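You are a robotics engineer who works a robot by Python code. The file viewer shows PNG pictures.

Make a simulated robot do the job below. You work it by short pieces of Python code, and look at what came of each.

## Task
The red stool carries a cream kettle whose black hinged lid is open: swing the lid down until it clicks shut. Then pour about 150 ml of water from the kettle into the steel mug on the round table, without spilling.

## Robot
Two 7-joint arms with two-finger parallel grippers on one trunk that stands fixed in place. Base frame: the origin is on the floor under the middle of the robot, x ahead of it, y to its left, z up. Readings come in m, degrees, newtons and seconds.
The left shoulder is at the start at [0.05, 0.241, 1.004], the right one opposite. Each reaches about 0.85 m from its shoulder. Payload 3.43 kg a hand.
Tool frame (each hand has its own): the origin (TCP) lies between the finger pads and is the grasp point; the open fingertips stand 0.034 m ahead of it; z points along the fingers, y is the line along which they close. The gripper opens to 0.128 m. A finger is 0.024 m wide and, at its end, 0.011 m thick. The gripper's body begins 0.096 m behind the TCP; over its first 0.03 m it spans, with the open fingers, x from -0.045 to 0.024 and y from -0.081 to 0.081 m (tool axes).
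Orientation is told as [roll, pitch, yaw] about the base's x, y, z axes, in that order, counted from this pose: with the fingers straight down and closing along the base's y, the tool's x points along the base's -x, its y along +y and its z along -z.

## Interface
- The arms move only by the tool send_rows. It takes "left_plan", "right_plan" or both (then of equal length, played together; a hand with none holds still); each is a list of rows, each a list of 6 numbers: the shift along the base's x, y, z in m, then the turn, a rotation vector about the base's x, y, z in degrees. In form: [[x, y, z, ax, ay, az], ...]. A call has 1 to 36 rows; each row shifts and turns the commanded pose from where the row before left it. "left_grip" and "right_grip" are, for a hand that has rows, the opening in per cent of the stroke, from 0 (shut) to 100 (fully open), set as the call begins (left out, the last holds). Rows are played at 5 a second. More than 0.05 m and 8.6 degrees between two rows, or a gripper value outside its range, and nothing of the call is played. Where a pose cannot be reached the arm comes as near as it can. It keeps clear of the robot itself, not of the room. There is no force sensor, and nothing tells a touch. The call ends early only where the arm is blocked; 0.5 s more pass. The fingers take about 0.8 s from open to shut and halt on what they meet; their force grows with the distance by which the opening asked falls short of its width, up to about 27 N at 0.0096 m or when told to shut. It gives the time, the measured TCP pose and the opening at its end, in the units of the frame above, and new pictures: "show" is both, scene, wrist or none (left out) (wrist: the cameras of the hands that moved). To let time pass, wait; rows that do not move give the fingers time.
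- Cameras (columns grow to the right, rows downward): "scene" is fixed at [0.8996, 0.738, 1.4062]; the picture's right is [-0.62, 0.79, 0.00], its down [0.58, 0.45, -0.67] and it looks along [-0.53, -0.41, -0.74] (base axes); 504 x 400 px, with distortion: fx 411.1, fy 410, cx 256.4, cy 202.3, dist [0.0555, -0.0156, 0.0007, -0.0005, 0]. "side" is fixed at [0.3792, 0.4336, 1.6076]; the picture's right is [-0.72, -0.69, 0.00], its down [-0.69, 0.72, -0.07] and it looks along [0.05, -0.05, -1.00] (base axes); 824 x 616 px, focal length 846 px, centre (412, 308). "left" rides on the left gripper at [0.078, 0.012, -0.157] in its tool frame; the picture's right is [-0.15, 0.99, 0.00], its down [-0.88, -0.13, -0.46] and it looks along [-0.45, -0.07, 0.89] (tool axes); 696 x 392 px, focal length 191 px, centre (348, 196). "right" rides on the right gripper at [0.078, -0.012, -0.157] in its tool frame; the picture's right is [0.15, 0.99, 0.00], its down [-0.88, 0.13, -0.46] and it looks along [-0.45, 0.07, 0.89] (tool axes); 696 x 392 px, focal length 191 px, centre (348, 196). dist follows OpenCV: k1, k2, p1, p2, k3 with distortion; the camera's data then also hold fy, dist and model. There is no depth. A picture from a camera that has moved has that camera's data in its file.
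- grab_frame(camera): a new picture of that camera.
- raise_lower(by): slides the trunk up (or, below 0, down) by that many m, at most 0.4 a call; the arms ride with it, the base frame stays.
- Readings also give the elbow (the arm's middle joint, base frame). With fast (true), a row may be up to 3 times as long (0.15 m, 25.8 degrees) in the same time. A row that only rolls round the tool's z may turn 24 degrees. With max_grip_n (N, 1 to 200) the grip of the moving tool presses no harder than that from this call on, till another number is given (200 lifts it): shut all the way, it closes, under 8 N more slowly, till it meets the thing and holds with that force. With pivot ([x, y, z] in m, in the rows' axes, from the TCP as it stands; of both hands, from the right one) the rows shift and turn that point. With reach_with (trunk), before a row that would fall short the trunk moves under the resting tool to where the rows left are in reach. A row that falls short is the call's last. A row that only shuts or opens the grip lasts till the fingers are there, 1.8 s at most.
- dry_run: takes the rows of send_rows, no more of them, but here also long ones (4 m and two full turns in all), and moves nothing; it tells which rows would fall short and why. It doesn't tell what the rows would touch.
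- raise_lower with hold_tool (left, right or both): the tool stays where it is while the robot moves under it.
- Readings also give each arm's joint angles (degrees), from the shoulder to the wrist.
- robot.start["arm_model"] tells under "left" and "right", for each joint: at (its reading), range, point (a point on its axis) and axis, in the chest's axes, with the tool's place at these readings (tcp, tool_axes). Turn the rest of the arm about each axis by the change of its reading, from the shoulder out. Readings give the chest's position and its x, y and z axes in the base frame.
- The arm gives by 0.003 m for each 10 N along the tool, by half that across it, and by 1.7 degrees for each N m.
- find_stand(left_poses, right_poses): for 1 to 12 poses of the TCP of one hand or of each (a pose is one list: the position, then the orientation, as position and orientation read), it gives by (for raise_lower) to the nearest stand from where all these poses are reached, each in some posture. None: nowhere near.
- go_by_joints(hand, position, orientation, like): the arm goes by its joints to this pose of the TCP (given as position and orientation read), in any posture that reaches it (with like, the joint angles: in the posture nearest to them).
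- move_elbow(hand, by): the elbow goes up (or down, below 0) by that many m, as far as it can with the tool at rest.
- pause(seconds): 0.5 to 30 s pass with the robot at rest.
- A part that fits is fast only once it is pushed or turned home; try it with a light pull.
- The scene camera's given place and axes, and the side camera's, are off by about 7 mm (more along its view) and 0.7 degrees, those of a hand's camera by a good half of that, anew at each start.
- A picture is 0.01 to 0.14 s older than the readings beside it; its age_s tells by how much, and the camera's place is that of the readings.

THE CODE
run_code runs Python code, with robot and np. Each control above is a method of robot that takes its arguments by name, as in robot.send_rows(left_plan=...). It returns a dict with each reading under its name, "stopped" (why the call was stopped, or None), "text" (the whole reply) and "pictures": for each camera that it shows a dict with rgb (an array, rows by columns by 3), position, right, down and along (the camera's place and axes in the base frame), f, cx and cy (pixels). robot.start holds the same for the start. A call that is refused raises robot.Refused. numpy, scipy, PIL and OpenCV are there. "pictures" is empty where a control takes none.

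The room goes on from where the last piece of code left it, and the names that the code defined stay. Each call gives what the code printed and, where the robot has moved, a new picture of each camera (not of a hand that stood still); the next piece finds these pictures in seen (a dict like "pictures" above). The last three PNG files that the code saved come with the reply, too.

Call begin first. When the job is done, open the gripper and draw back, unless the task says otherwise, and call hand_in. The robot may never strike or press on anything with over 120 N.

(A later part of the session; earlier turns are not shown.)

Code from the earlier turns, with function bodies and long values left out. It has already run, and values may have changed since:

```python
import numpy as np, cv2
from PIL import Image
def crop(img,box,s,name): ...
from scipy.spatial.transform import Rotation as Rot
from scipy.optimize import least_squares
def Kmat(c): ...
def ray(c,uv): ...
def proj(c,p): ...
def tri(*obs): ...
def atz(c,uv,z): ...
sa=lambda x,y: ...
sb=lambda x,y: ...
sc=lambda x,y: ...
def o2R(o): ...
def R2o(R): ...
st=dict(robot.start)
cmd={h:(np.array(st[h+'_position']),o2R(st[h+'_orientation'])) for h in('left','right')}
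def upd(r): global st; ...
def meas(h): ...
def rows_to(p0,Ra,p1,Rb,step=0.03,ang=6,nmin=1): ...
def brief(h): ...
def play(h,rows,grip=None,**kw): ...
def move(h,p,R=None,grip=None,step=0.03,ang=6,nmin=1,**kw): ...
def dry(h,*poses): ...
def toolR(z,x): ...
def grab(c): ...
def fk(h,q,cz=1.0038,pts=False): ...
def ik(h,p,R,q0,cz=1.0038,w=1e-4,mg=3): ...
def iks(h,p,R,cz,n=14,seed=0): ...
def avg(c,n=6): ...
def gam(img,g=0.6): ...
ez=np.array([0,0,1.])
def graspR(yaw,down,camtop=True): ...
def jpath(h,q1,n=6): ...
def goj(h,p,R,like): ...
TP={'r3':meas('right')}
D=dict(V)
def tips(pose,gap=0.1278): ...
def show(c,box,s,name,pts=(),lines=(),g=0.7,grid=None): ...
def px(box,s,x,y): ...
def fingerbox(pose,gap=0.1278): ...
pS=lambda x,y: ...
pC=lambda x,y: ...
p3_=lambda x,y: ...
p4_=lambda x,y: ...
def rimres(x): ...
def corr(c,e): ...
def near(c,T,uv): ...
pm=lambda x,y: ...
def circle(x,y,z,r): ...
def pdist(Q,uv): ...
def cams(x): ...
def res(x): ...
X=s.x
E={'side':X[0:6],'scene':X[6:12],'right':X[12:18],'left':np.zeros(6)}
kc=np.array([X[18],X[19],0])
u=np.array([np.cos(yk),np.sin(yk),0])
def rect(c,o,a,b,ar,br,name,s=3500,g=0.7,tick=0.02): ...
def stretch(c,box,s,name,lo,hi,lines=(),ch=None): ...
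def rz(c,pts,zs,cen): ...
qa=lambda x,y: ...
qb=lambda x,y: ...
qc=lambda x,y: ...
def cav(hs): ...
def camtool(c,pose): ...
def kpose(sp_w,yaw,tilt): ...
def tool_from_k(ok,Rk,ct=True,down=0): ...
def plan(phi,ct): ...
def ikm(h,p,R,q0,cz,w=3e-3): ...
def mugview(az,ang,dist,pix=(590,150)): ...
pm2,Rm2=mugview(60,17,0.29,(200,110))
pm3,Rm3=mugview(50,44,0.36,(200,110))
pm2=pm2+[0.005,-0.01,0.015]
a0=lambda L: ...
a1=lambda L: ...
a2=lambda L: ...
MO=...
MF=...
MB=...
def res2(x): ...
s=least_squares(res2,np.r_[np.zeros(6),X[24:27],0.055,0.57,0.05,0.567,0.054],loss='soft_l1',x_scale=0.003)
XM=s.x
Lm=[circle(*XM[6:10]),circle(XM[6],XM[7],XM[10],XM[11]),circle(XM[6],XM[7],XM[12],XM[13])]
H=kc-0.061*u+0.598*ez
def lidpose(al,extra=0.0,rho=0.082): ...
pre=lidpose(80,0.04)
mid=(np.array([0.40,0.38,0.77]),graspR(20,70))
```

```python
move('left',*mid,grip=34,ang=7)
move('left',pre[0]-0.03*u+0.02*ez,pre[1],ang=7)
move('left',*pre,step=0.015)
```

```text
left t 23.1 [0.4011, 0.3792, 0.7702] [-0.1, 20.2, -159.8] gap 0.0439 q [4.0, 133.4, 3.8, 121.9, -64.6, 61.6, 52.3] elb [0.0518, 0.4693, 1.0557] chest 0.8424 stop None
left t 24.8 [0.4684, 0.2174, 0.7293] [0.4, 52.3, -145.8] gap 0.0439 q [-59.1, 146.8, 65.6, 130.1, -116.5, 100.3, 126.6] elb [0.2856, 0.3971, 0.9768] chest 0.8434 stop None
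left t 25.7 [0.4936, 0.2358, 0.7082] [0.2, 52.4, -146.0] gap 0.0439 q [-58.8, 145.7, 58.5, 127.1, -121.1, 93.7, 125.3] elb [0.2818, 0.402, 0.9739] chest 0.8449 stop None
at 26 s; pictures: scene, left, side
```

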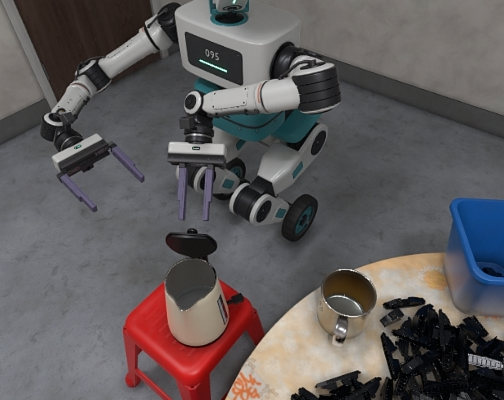

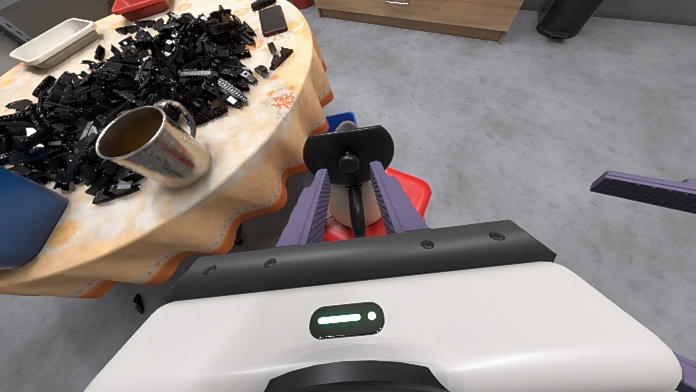

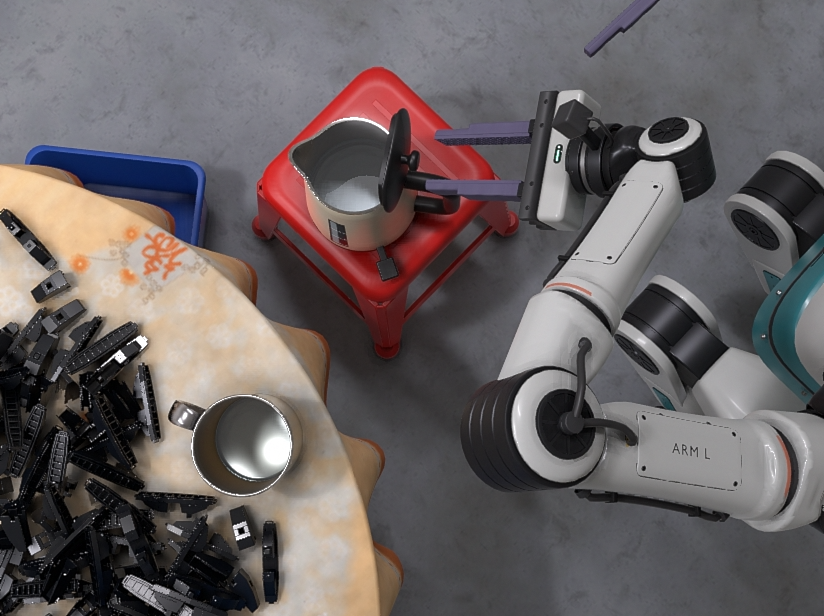

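```python
r=upd(robot.move_elbow(hand='left',by=-0.15));brief('left')
def path(h,poses,grip=None,**kw):
    p0,Ra=cmd[h];rows=[]
    for p,R in poses:
        rows+=rows_to(p0,Ra,p,R,0.03,6);p0,Ra=np.array(p),R
    r=play(h,rows,grip,**kw);brief(h);return r
cmd['left']=meas('left')
path('left',[lidpose(80,e) for e in np.arange(0.035,-0.001,-0.005)]+[lidpose(a) for a in range(77,39,-3)])
crop(gam(grab('right')['rgb'],0.7),(270,50,440,230),5,'a.png')
```

```text
left t 26.5 [0.4924, 0.2347, 0.7087] [0.2, 52.4, -145.9] gap 0.0439 q [-65.9, 142.6, 66.4, 127.0, -124.5, 99.4, 121.5] elb [0.2895, 0.4138, 0.9411] chest 0.8444 stop None
left t 31.1 [0.5786, 0.2954, 0.687] [0.1, 31.0, -145.8] gap 0.0439 q [-60.6, 138.8, 58.1, 98.0, -101.6, 74.3, 90.6] elb [0.2657, 0.4325, 0.9539] chest 0.8435 stop None
at 31 s; pictures: scene, left, side, a.png
```

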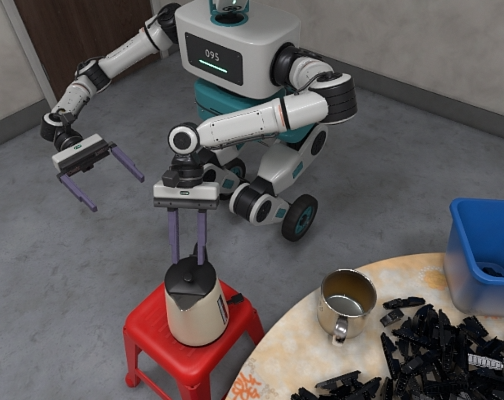

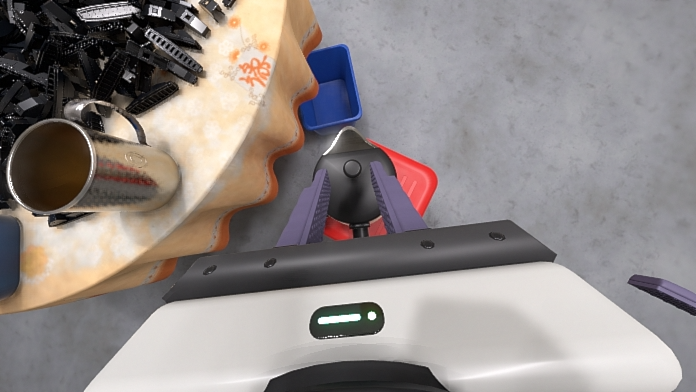

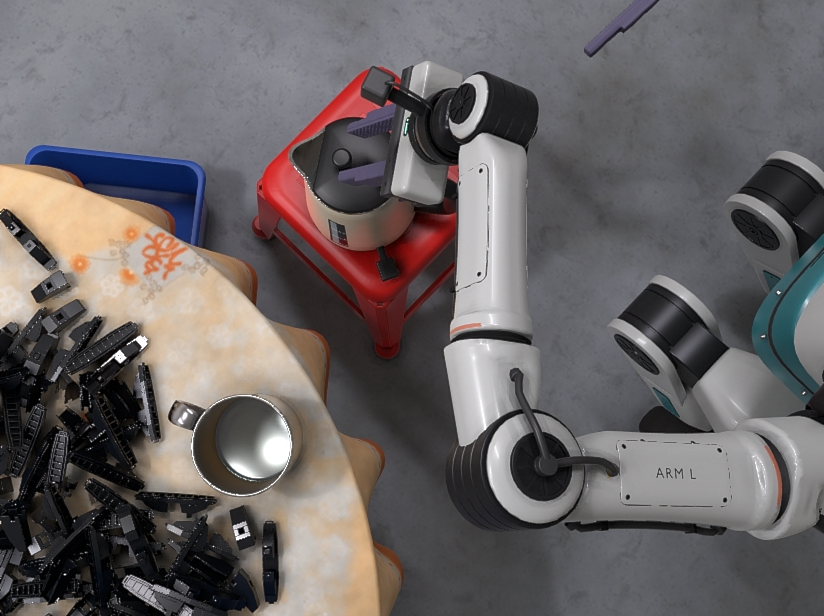

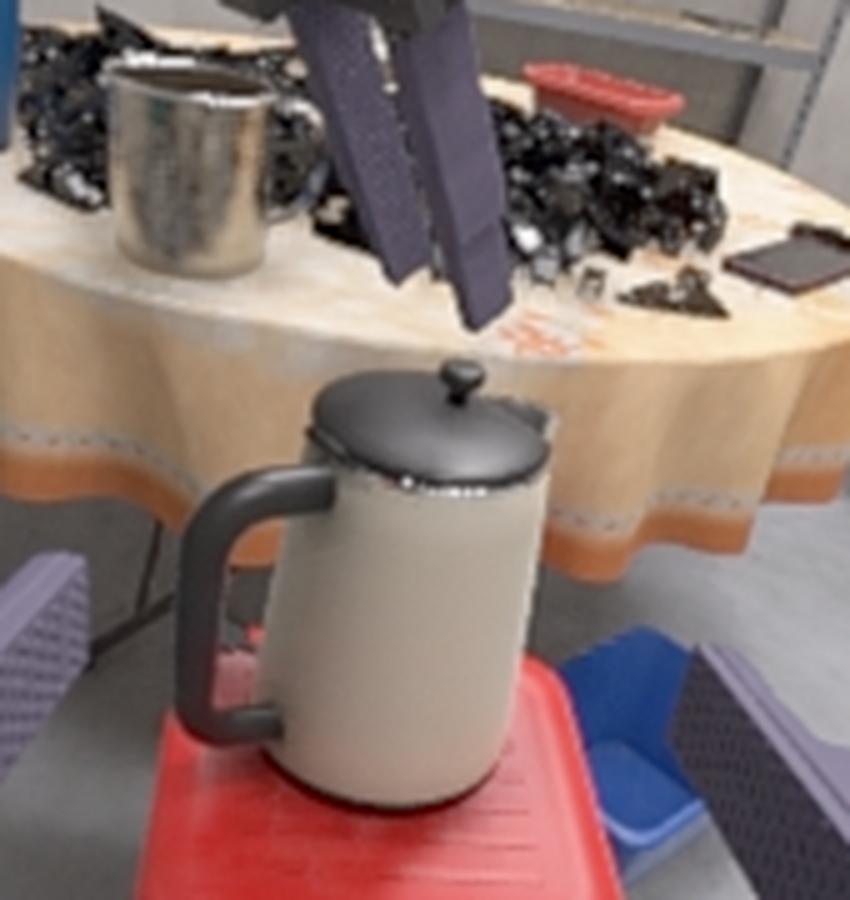

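```python
move('right',[0.53,0.135,0.535],graspR(92,3))
upd(robot.pause(seconds=0.5))
D['lid0']=corr(avg('right',5),E['right'])
rect(D['lid0'],kc,u,ez,(-0.10,0.12),(0.55,0.66),'a.png',s=5000,tick=0.01)
show(D['lid0'],(350,70,470,140),9,'b.png')
```

```text
right t 32.9 [0.529, 0.1357, 0.535] [2.1, 87.1, -85.8] gap 0.1278 q [47.3, 1.2, -53.4, 38.4, -46.8, 62.4, -106.0] elb [0.2878, -0.2325, 0.6419] chest 0.8435 stop None
at 33 s; pictures: scene, right, side, a.png, b.png
```

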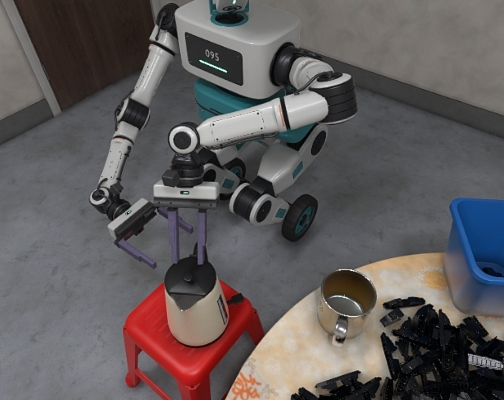

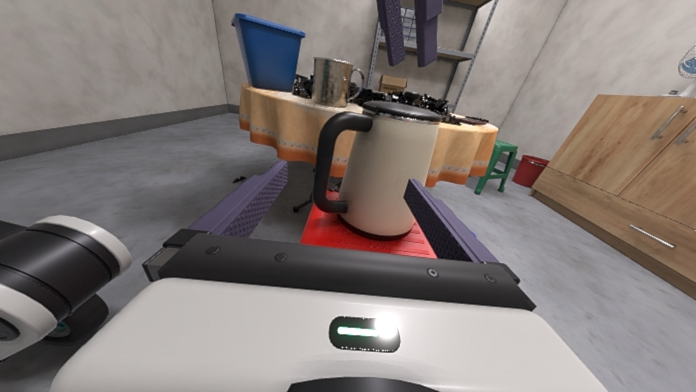

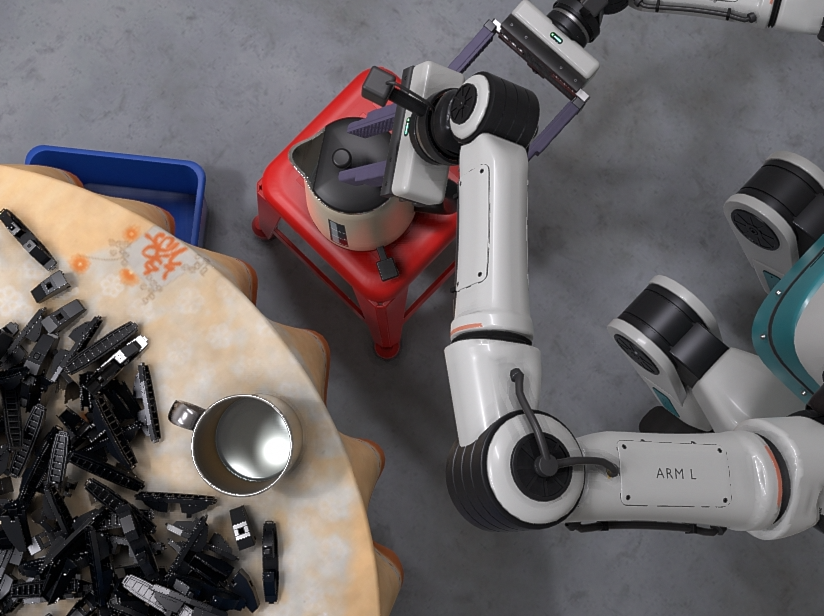

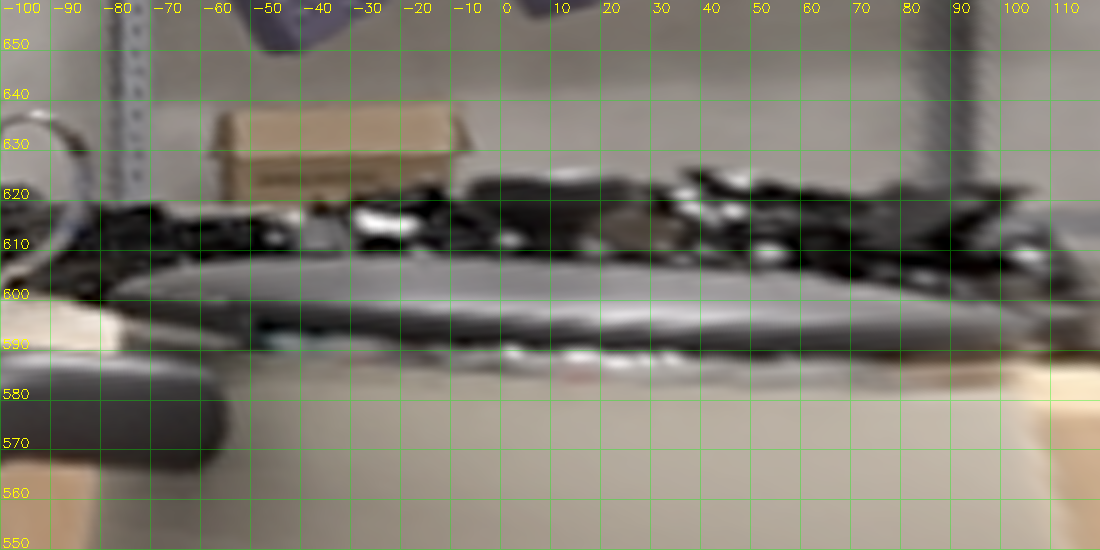

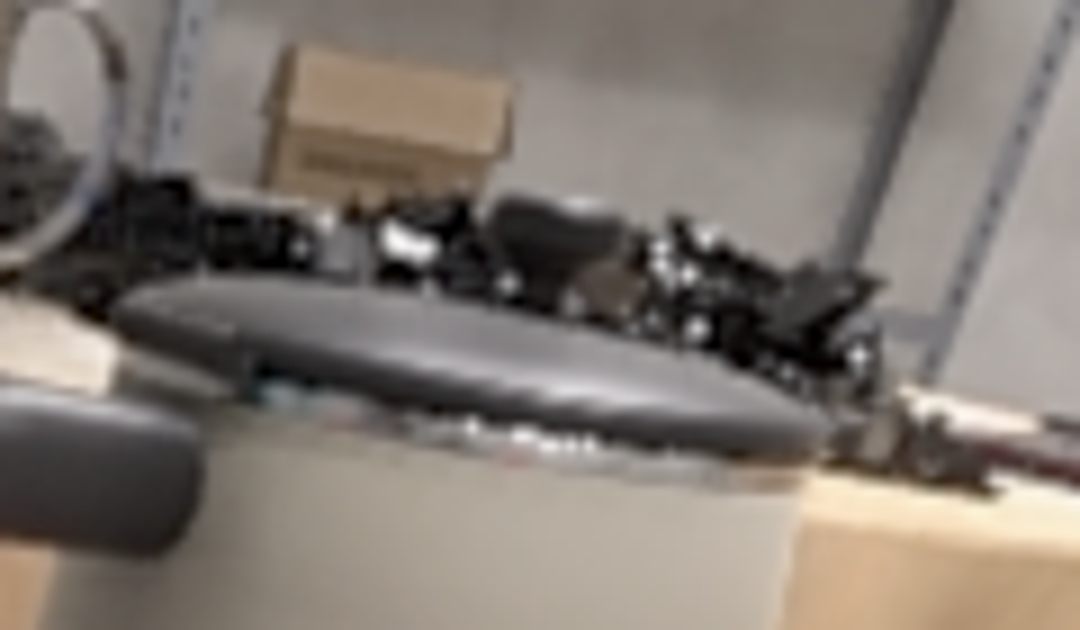

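```python
Rp=graspR(34,86)
def presspose(z): return kc+0.02*u+z*ez-0.034*Rp[:,2],Rp
move('left',*presspose(0.645),step=0.01,ang=4)
move('left',*presspose(0.614),step=0.005)
ims=[]
for z in(0.610,0.607,0.604,0.601,0.599):
    r=play('left',rows_to(*cmd['left'],*presspose(z),step=0.0015));upd(robot.pause(seconds=0.5))
    print(z,(meas('left')[0]-cmd['left'][0])*1000,st['left_orientation'],st['stopped'])
    ims.append(corr(avg('right',3),E['right']))
Image.fromarray(np.vstack([rect(c,kc,u,ez,(-0.10,0.12),(0.58,0.63),None,s=4000,tick=0.01) for c in [D['lid0']]+ims])).save('a.png')
```

```text
left t 35.2 [0.6066, 0.3145, 0.6793] [0.0, 7.1, -146.1] gap 0.0439 q [-67.6, 146.2, 59.8, 63.2, -71.8, 79.9, 57.9] elb [0.3008, 0.3988, 0.9387] chest 0.8461 stop None
left t 36.8 [0.6057, 0.3165, 0.6553] [0.0, 7.1, -146.1] gap 0.0439 q [-67.6, 146.5, 54.8, 64.9, -69.6, 75.1, 58.4] elb [0.3034, 0.3993, 0.9397] chest 0.8461 stop None
0.61 [-6.2408 -0.0993  6.1828] [0.0, 7.1, -146.1] None
0.607 [-5.7408  1.2007  7.3828] [0.0, 7.1, -146.1] None
0.604 [-6.3408  0.9007  8.1828] [0.5, 7.3, -145.9] None
0.601 [-7.3408 -0.3993  8.2828] [0.5, 7.3, -145.9] None
0.599 [-6.9408  0.5007  8.0828] [0.5, 7.3, -145.9] None
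at 44 s; pictures: scene, left, side, a.png
```

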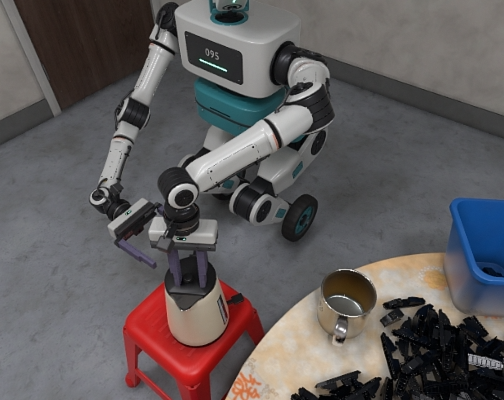

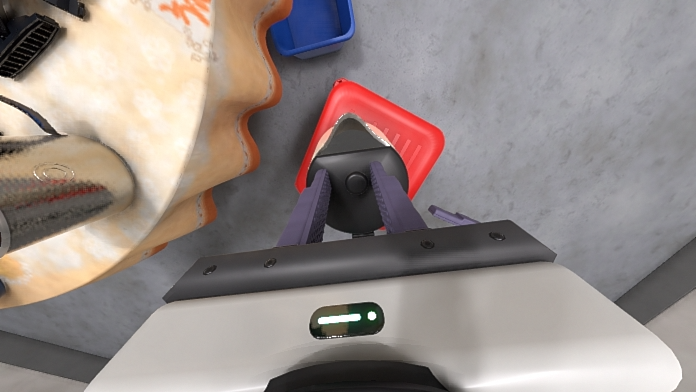

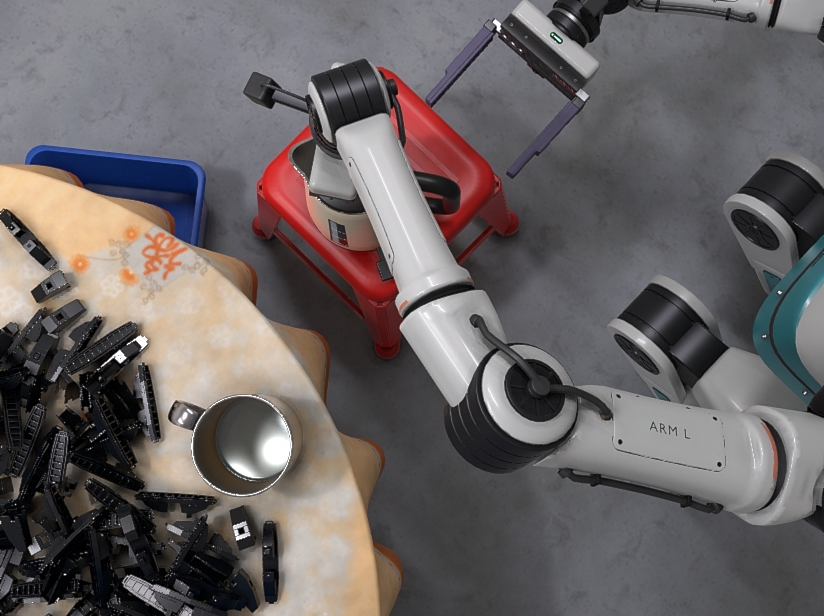

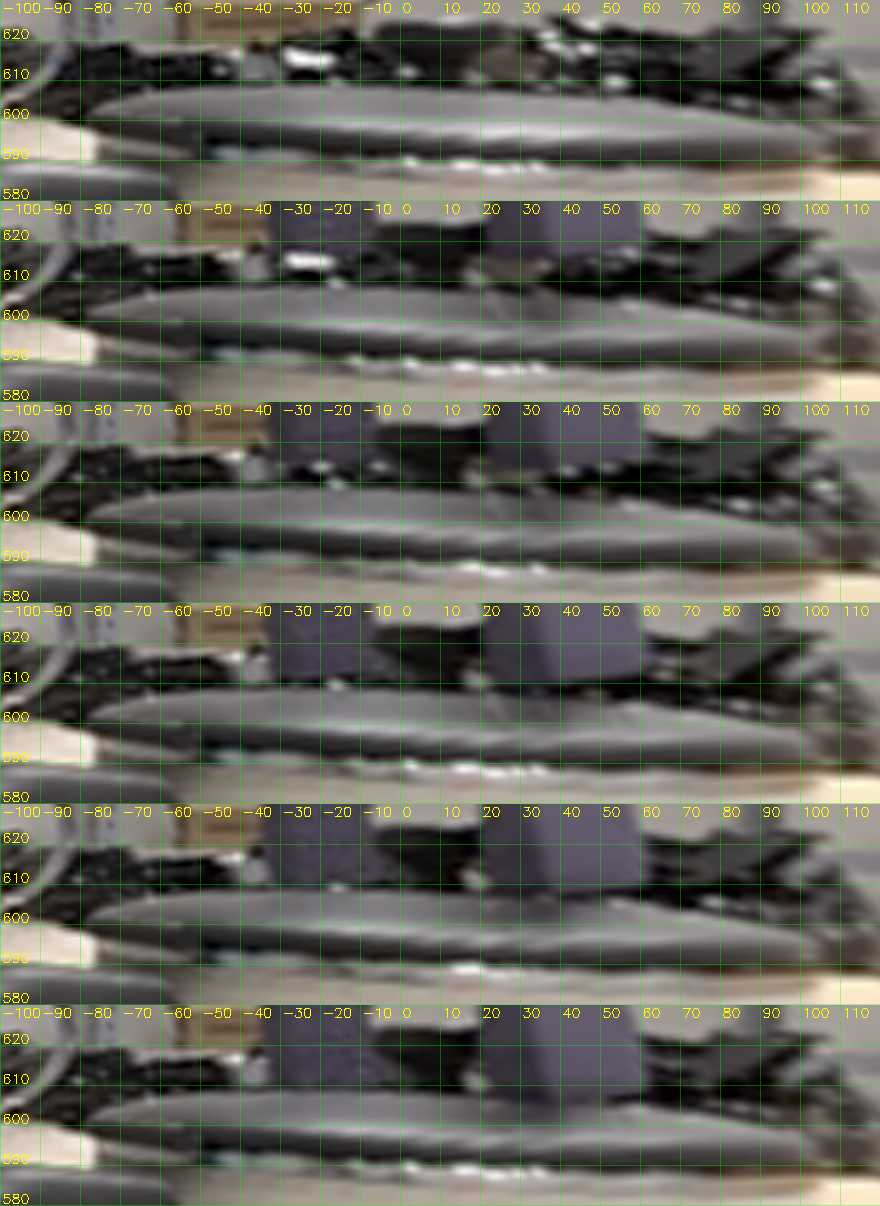

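```python
def play(h,rows,grip=None,**kw):
    for i in range(0,len(rows),36):
        a={h+'_plan':rows[i:i+36]}
        if grip is not None:a[h+'_grip']=grip
        r=upd(robot.send_rows(**a,**kw))
        extra=[l for l in r['text'].split('\n') if not l.startswith(('time','left_','right_','trunk travel','chest '))]
        if r['stopped'] or extra:
            print('NOTE',r['stopped'],extra);cmd[h]=meas(h);return r
        p,R=cmd[h]
        for w in rows[i:i+36]:
            p=p+np.array(w[:3]);R=Rot.from_rotvec(w[3:],degrees=True).as_matrix()@R
        cmd[h]=(p,R)
    return r
cmd['left']=meas('left');ims=[]
for k in range(4):
    r=play('left',[[0,0,-0.001,0,0,0]]*2);upd(robot.pause(seconds=0.5))
    print(k,(meas('left')[0]-cmd['left'][0])*1000,st['left_position'],st['left_orientation'],st['left_joint angles'])
    ims.append(corr(avg('right',3),E['right']))
print(r['text'])
Image.fromarray(np.vstack([rect(c,kc,u,ez,(-0.10,0.12),(0.58,0.63),None,s=4000,tick=0.01) for c in [D['lid0']]+ims])).save('a.png')
```

```text
NOTE None ["left joints allow a turn about the tool's z of: [0.0, 0.0]"]
0 [0. 0. 0.] [0.6049, 0.3167, 0.6409] [0.6, 7.3, -145.9] [-67.5, 146.4, 52.0, 66.2, -68.2, 71.8, 58.5]
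NOTE None ["left joints allow a turn about the tool's z of: [230.0, -110.0]"]
1 [ 0.   0.1 -0.1] [0.6048, 0.3169, 0.6407] [0.8, 7.3, -146.0] [-67.4, 146.2, 52.0, 66.4, -68.2, 71.6, 58.5]
NOTE None ["left joints allow a turn about the tool's z of: [230.0, -110.0]"]
2 [ 0.   0.  -0.1] [0.6048, 0.3167, 0.6406] [0.8, 7.4, -145.9] [-67.2, 146.3, 51.6, 66.5, -68.0, 71.3, 58.6]
NOTE None ["left joints allow a turn about the tool's z of: [230.0, -110.0]"]
3 [0. 0. 0.] [0.6041, 0.3166, 0.6427] [1.1, 8.1, -145.9] [-66.6, 146.0, 50.8, 67.7, -68.2, 70.2, 59.3]
time: 48.2
left_position: [0.6041, 0.3166, 0.6427]
left_orientation: [1.1, 8.1, -145.9]
left_finger_gap: 0.0434
left_joint angles: [-66.6, 146.1, 50.8, 67.6, -68.2, 70.2, 59.3]
left_elbow: [0.2994, 0.3992, 0.9381]
right_position: [0.5286, 0.1352, 0.5354]
right_orientation: [2.9, 86.9, -84.9]
right_finger_gap: 0.1278
right_joint angles: [47.3, 1.1, -53.5, 37.9, -46.8, 62.5, -106.3]
right_elbow: [0.2848, -0.2322, 0.6432]
left joints allow a turn about the tool's z of: [230.0, -110.0]
trunk travel left (down, up): [-0.015, 0.386]
chest position: [-0.0011, 0.0003, 0.8475]
chest axes: [[1.0, 0.0, 0.0013], [0.0, 1.0, 0.0005], [-0.0013, -0.0005, 1.0]]
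at 49 s; pictures: scene, side, a.png
```

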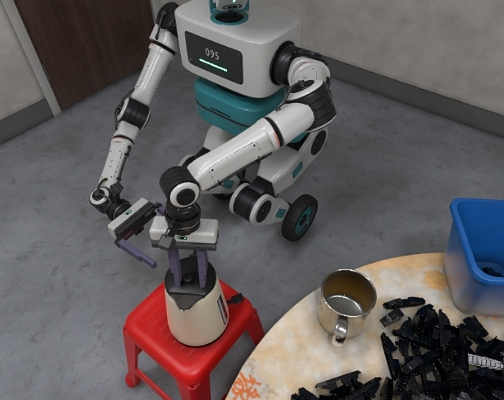

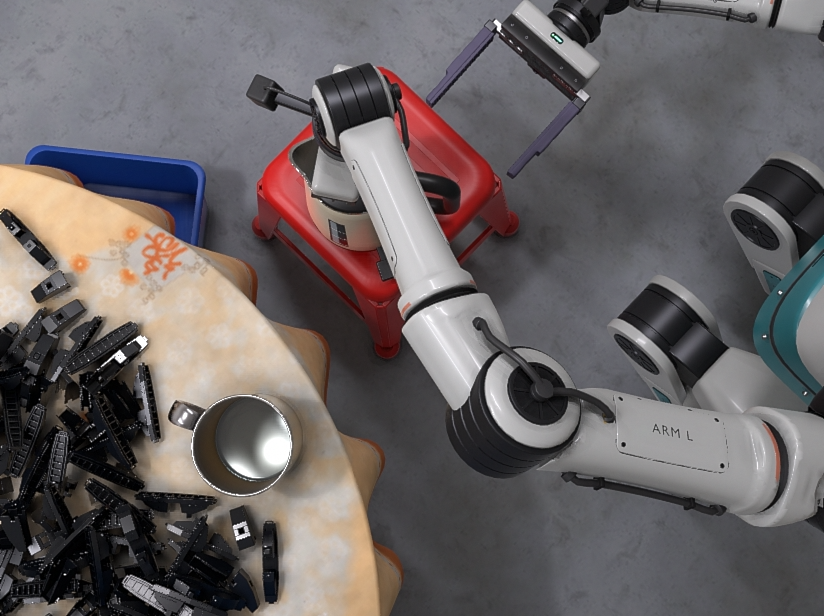

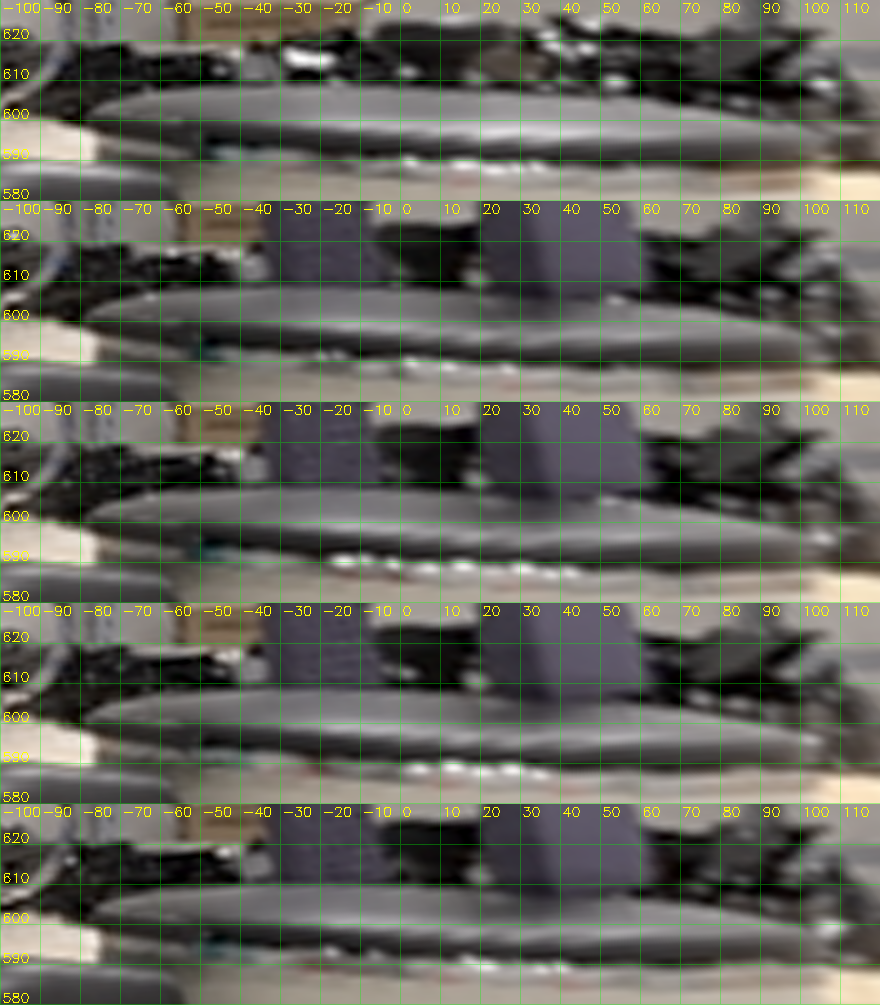

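```python
def play(h,rows,grip=None,**kw):
    for i in range(0,len(rows),36):
        a={h+'_plan':rows[i:i+36]}
        if grip is not None:a[h+'_grip']=grip
        r=upd(robot.send_rows(**a,**kw))
        extra=[l for l in r['text'].split('\n') if not l.startswith(('time','left_','right_','trunk travel','chest ','left joints allow','right joints allow'))]
        if r['stopped'] or extra:
            print('NOTE',r['stopped'],extra);cmd[h]=meas(h);return r
        p,R=cmd[h]
        for w in rows[i:i+36]:
            p=p+np.array(w[:3]);R=Rot.from_rotvec(w[3:],degrees=True).as_matrix()@R
        cmd[h]=(p,R)
    return r
play('left',[[-0.0005,-0.0003,0.002,0,0,0]]*7);upd(robot.pause(seconds=0.5));brief('left');cmd['left']=meas('left')
ims=[corr(avg('right',3),E['right'])]
play('left',[[0]*6]*8,grip=0,max_grip_n=1.5);brief('left')
ims.append(corr(avg('right',3),E['right']))
for k in range(2):
    play('left',[[0,0,0.001,0,0,0]]*4);brief('left');ims.append(corr(avg('right',3),E['right']))
Image.fromarray(np.vstack([rect(c,kc,u,ez,(-0.10,0.12),(0.58,0.64),None,s=4000,tick=0.01) for c in ims])).save('a.png')
```

```text
left t 51.6 [0.5992, 0.316, 0.6478] [0.6, 7.9, -145.9] gap 0.0436 q [-65.3, 146.0, 50.4, 68.8, -67.9, 71.3, 59.8] elb [0.2953, 0.4004, 0.9468] chest 0.8465 stop None
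left t 56.2 [0.5993, 0.3157, 0.6478] [0.7, 7.8, -146.1] gap 0.0236 q [-65.2, 145.9, 50.3, 68.9, -67.8, 71.1, 59.7] elb [0.2953, 0.4004, 0.9468] chest 0.8465 stop None
left t 57.2 [0.5992, 0.3145, 0.6511] [0.7, 7.8, -146.1] gap 0.0236 q [-64.9, 145.9, 50.3, 68.9, -67.6, 71.4, 59.6] elb [0.2982, 0.404, 0.9483] chest 0.8465 stop None
left t 58.3 [0.5994, 0.3151, 0.6559] [0.5, 7.4, -146.1] gap 0.0236 q [-64.7, 146.1, 50.5, 68.2, -67.0, 72.2, 59.0] elb [0.2961, 0.4006, 0.9471] chest 0.8465 stop None
at 58 s; pictures: scene, left, side, a.png
```

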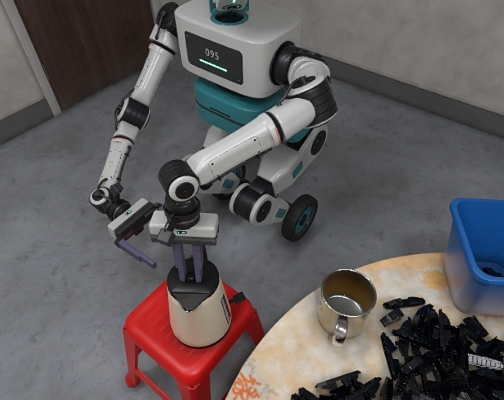

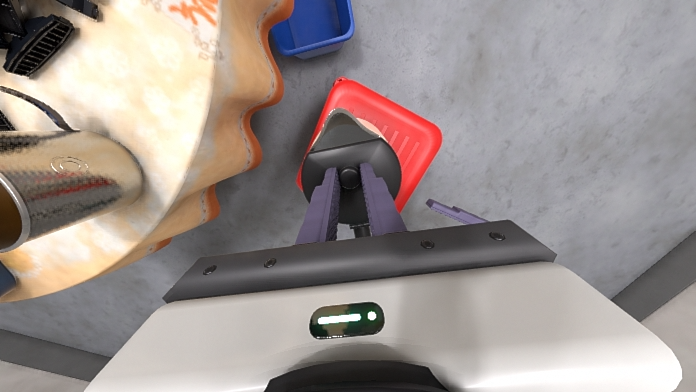

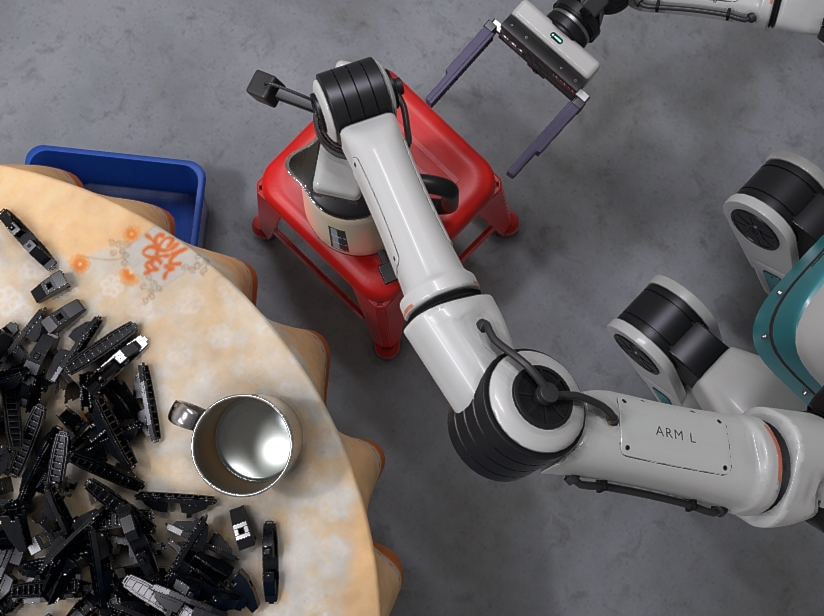

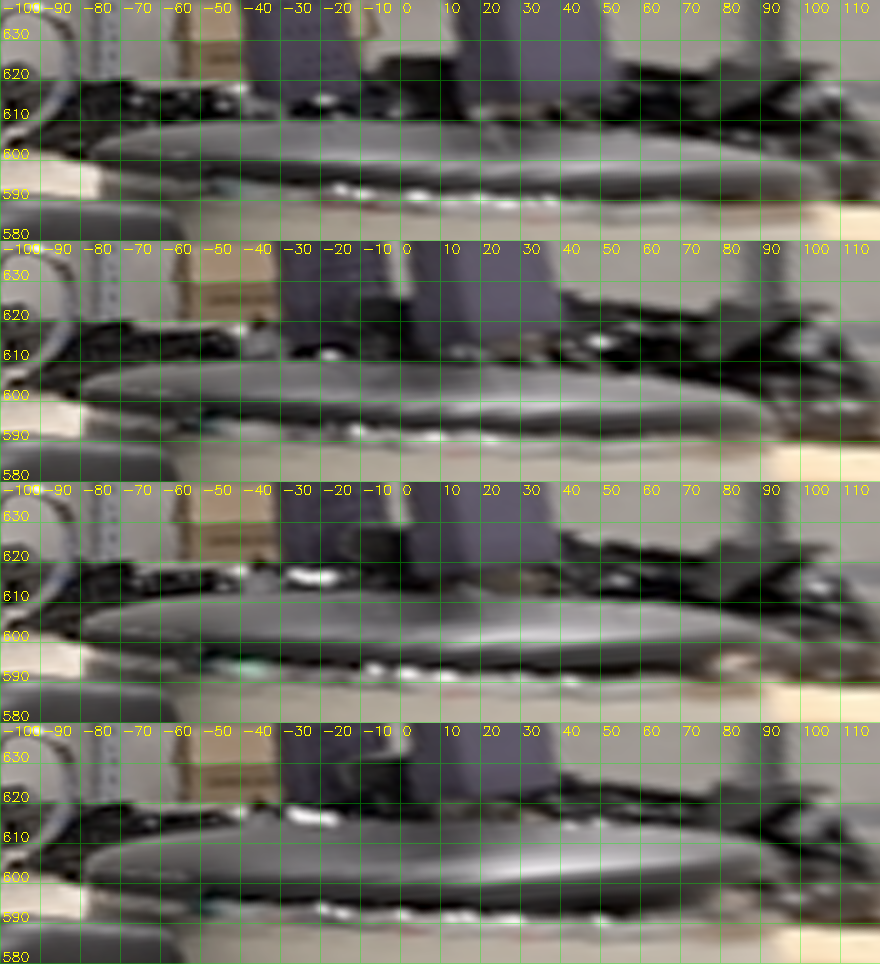

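```python
play('left',[[0]*6]*4,grip=40,max_grip_n=200);upd(robot.pause(seconds=1.0));brief('left')
ims.append(corr(avg('right',5),E['right']))
Image.fromarray(np.vstack([rect(c,kc,u,ez,(-0.10,0.12),(0.58,0.64),None,s=5000,tick=0.01) for c in [ims[1],ims[3],ims[4]]])).save('a.png')
```

```text
left t 60.6 [0.6002, 0.3158, 0.6555] [0.5, 7.4, -146.1] gap 0.0516 q [-64.8, 146.2, 50.6, 67.8, -66.9, 72.4, 58.6] elb [0.2961, 0.4006, 0.9471] chest 0.8465 stop None
at 61 s; pictures: scene, left, side, a.png
```

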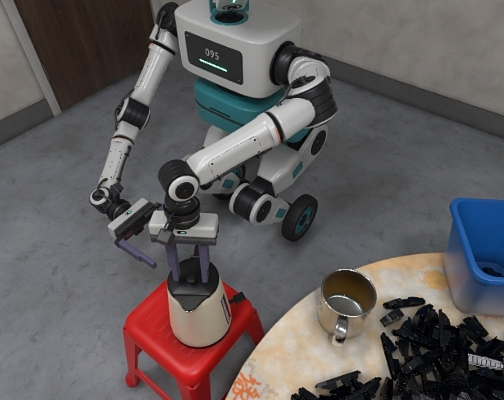

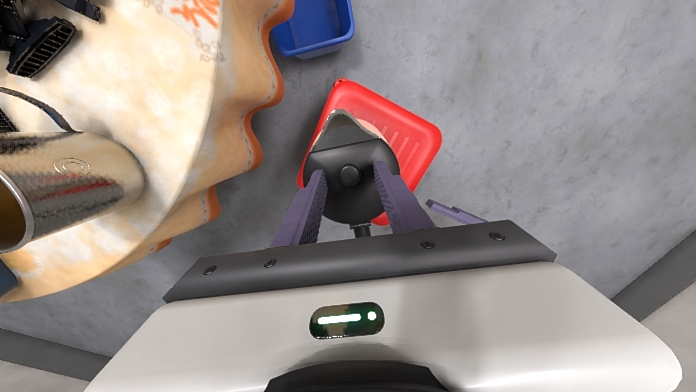

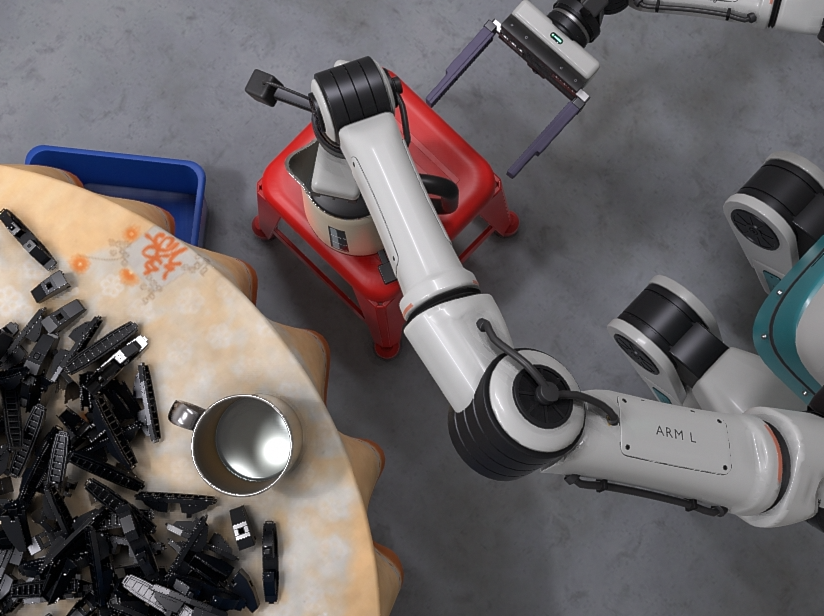

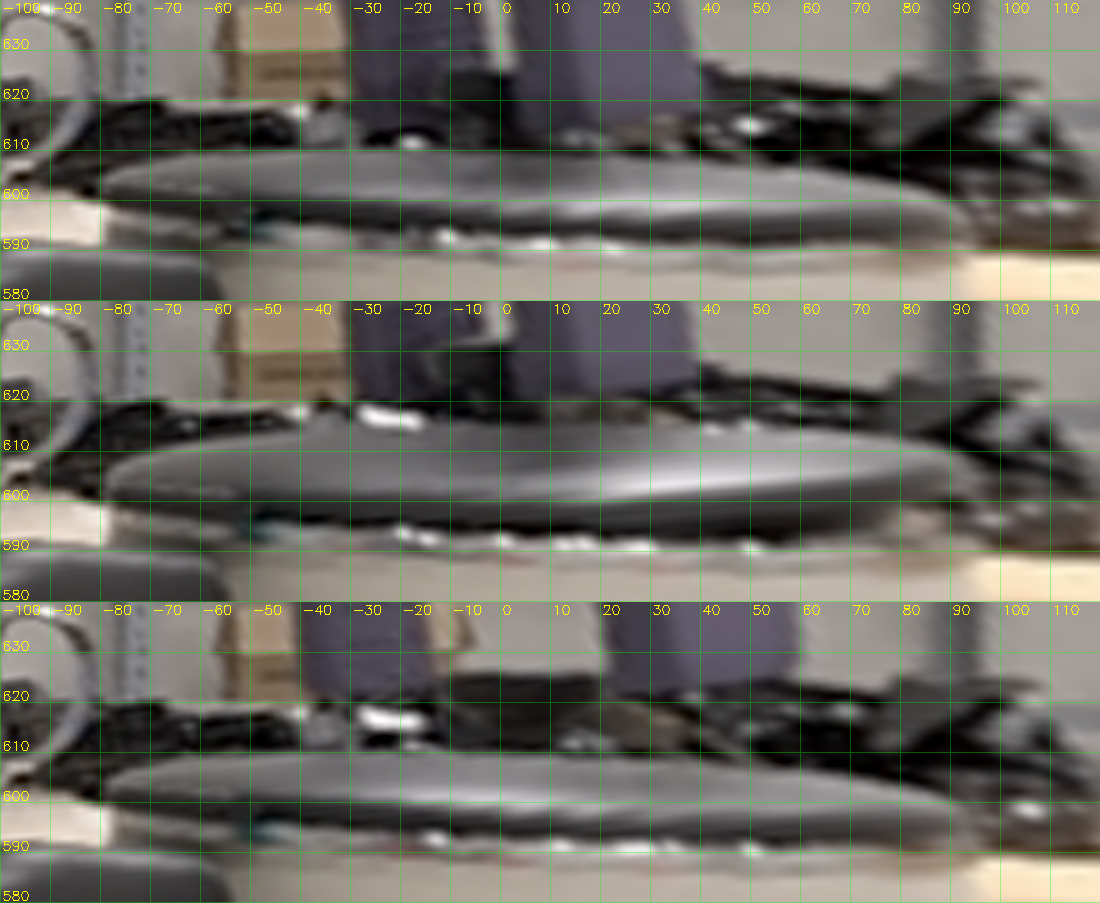

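```python
cmd['left']=meas('left')
before=ims[-1]
play('left',[[0.001,0.0007,-0.002,0,0,0]]*5,grip=33);brief('left')
for k in range(5):
    play('left',[[0,0,-0.001,0,0,0]]*3);print((meas('left')[0]-cmd['left'][0])*1000,st['left_position'],st['left_finger_gap'])
upd(robot.pause(seconds=0.7));pressed=corr(avg('right',5),E['right'])
play('left',[[-0.0005,-0.0003,0.003,0,0,0]]*8);play('left',[[-0.004,-0.002,0.012,0,0,0]]*6);upd(robot.pause(seconds=0.7));brief('left')
after=corr(avg('right',5),E['right'])
Image.fromarray(np.vstack([rect(c,kc,u,ez,(-0.10,0.12),(0.58,0.64),None,s=5000,tick=0.01) for c in [before,pressed,after]])).save('a.png')
```

```text
left t 61.9 [0.6057, 0.3175, 0.645] [0.5, 7.4, -146.2] gap 0.0425 q [-66.3, 146.7, 50.4, 66.1, -66.7, 71.5, 57.7] elb [0.3005, 0.3988, 0.9414] chest 0.8465 stop None
[-0.1 -0.7 -0.3] [0.6051, 0.3186, 0.6422] 0.0425
[ 0.2 -1.1  1. ] [0.6054, 0.3182, 0.6405] 0.0425
[ 0.1 -1.1  3.9] [0.6053, 0.3182, 0.6404] 0.0425
[ 0.  -1.2  6.9] [0.6052, 0.3181, 0.6404] 0.0425
[ 0.  -1.2  9.8] [0.6052, 0.3181, 0.6403] 0.0425
left t 71.0 [0.5771, 0.3044, 0.7252] [0.5, 7.4, -146.1] gap 0.0427 q [-55.2, 145.3, 50.4, 72.5, -63.9, 79.0, 60.6] elb [0.2753, 0.4049, 0.9839] chest 0.8453 stop None
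at 71 s; pictures: scene, left, side, a.png
```

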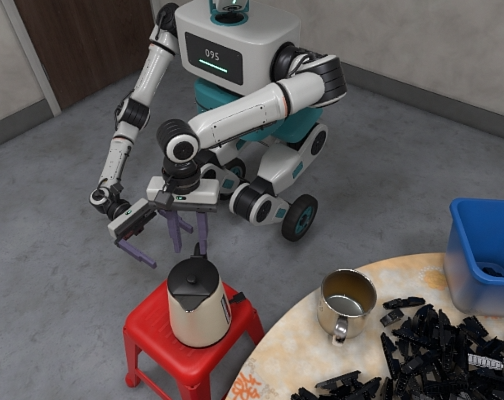

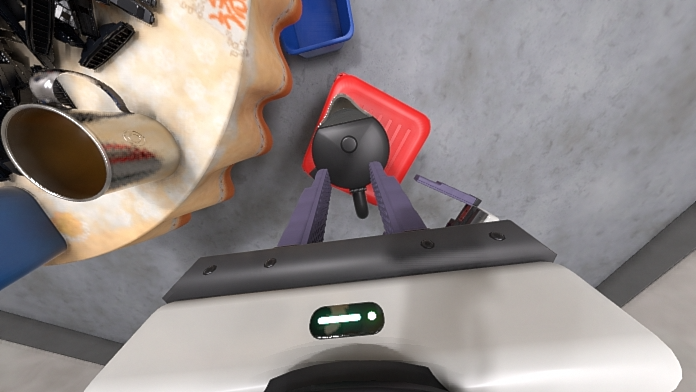

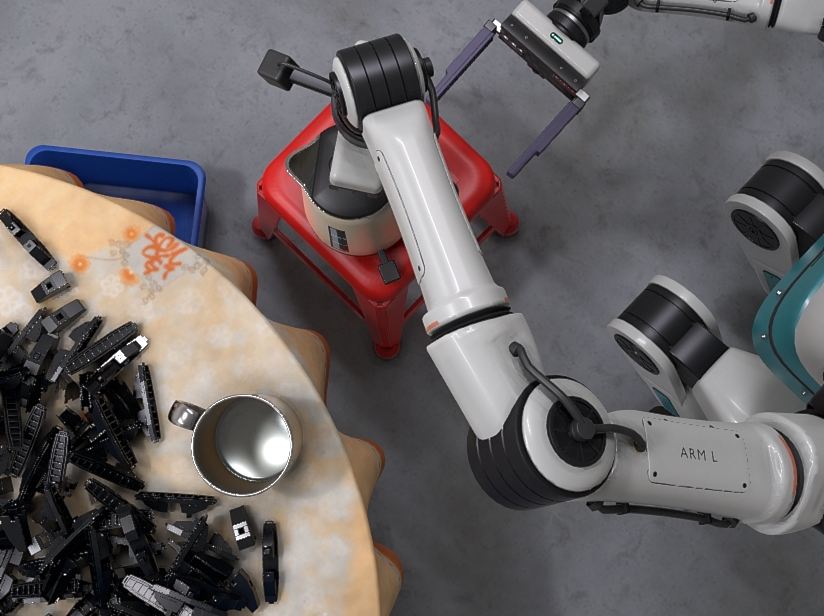

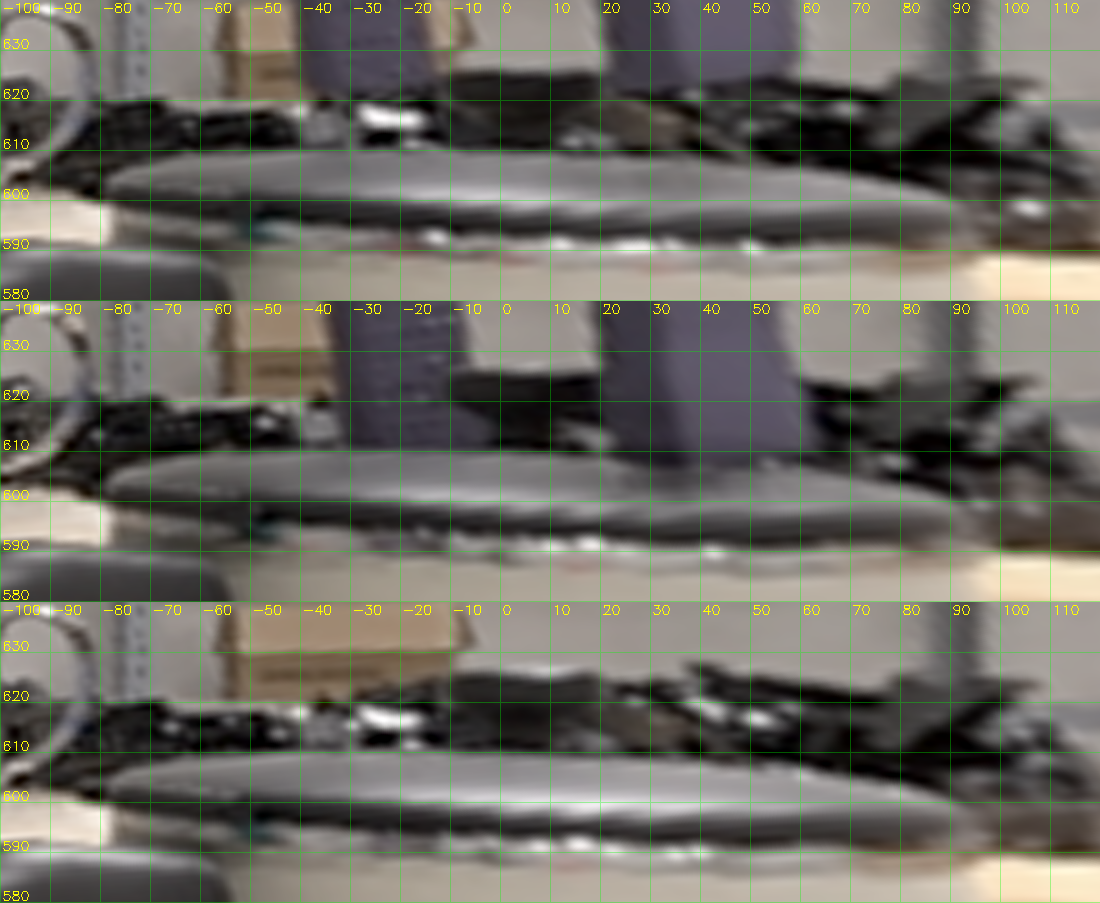

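```python
move('right',[0.50,-0.02,0.60],graspR(80,10))
move('right',[0.50,-0.17,0.62],graspR(60,10))
cmd['left']=meas('left')
move('left',[0.42,0.40,0.78],graspR(20,70),ang=7)
D['s5']=corr(avg('side',5),E['side']);D['c5']=corr(avg('scene',5),E['scene'])
r=upd(robot.raise_lower(by=0.25))
for h in cmd:cmd[h]=meas(h)
brief('left')
qT=np.array([12,15,-25,100,115,70,70.]);jpath('left',qT,9)
```

```text
right t 72.6 [0.4983, -0.0171, 0.6006] [0.5, 79.5, -99.5] gap 0.1278 q [40.1, 39.7, -55.0, 91.3, -51.0, 40.7, -79.4] elb [0.2187, -0.4258, 0.6587] chest 0.8443 stop None
right t 74.3 [0.4983, -0.1677, 0.6181] [0.9, 79.5, -118.6] gap 0.1278 q [20.9, 61.7, -37.9, 105.1, -40.3, 29.6, -83.4] elb [0.1205, -0.5107, 0.7019] chest 0.8443 stop None
left t 76.1 [0.4213, 0.4009, 0.781] [0.3, 20.4, -159.8] gap 0.0427 q [-21.3, 106.4, 43.9, 115.6, -83.3, 90.5, 55.4] elb [0.1003, 0.537, 0.9297] chest 0.8422 stop None
left t 79.7 [0.4216, 0.3988, 1.0291] [0.1, 20.2, -159.7] gap 0.0427 q [-22.6, 106.3, 45.2, 115.4, -83.4, 90.9, 55.6] elb [0.0996, 0.5367, 1.1809] chest 1.0935 stop None
[0.4207 0.4002 1.0308] z [ 0.32  0.12 -0.94] x [0.88 0.33 0.34] wr [0.3448 0.3728 1.2524] el [0.1017 0.5347 1.181 ]
[0.3623 0.3347 0.9909] z [ 0.08 -0.42 -0.9 ] x [ 0.89  0.44 -0.12] wr [0.3435 0.4339 1.2042] el [0.0773 0.549  1.1248]
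[0.3235 0.271  1.0224] z [-0.07 -0.86 -0.5 ] x [ 0.8   0.25 -0.55] wr [0.3415 0.4743 1.141 ] el [0.0609 0.5502 1.064 ]
[0.3099 0.2567 1.0962] z [-0.14 -0.98  0.12] x [ 0.65 -0.18 -0.74] wr [0.3427 0.4889 1.0691] el [0.0537 0.5381 1.0023]
[0.3223 0.3068 1.1596] z [-0.11 -0.71  0.69] x [ 0.47 -0.65 -0.59] wr [0.3494 0.4752 0.9965] el [0.0559 0.5131 0.9434]
[0.3614 0.3935 1.1645] z [ 0.   -0.17  0.99] x [ 0.28 -0.95 -0.16] wr [0.3614 0.4334 0.9319] el [0.0666 0.4762 0.8911]
[0.4256 0.4601 1.0944] z [0.21 0.4  0.89] x [ 0.1  -0.92  0.38] wr [0.3762 0.3667 0.8835] el [0.0842 0.4292 0.8486]
[0.5037 0.4508 0.9739] z [0.49 0.72 0.49] x [ 0.01 -0.57  0.82] wr [0.3896 0.2806 0.8575] el [0.1065 0.374  0.8184]
[0.5711 0.3399 0.8548] z [ 0.75  0.67 -0.01] x [ 0.06 -0.05  1.  ] wr [0.3957 0.1827 0.8571] el [0.1305 0.3132 0.8022]
at 80 s; pictures: scene, right, left, side
```

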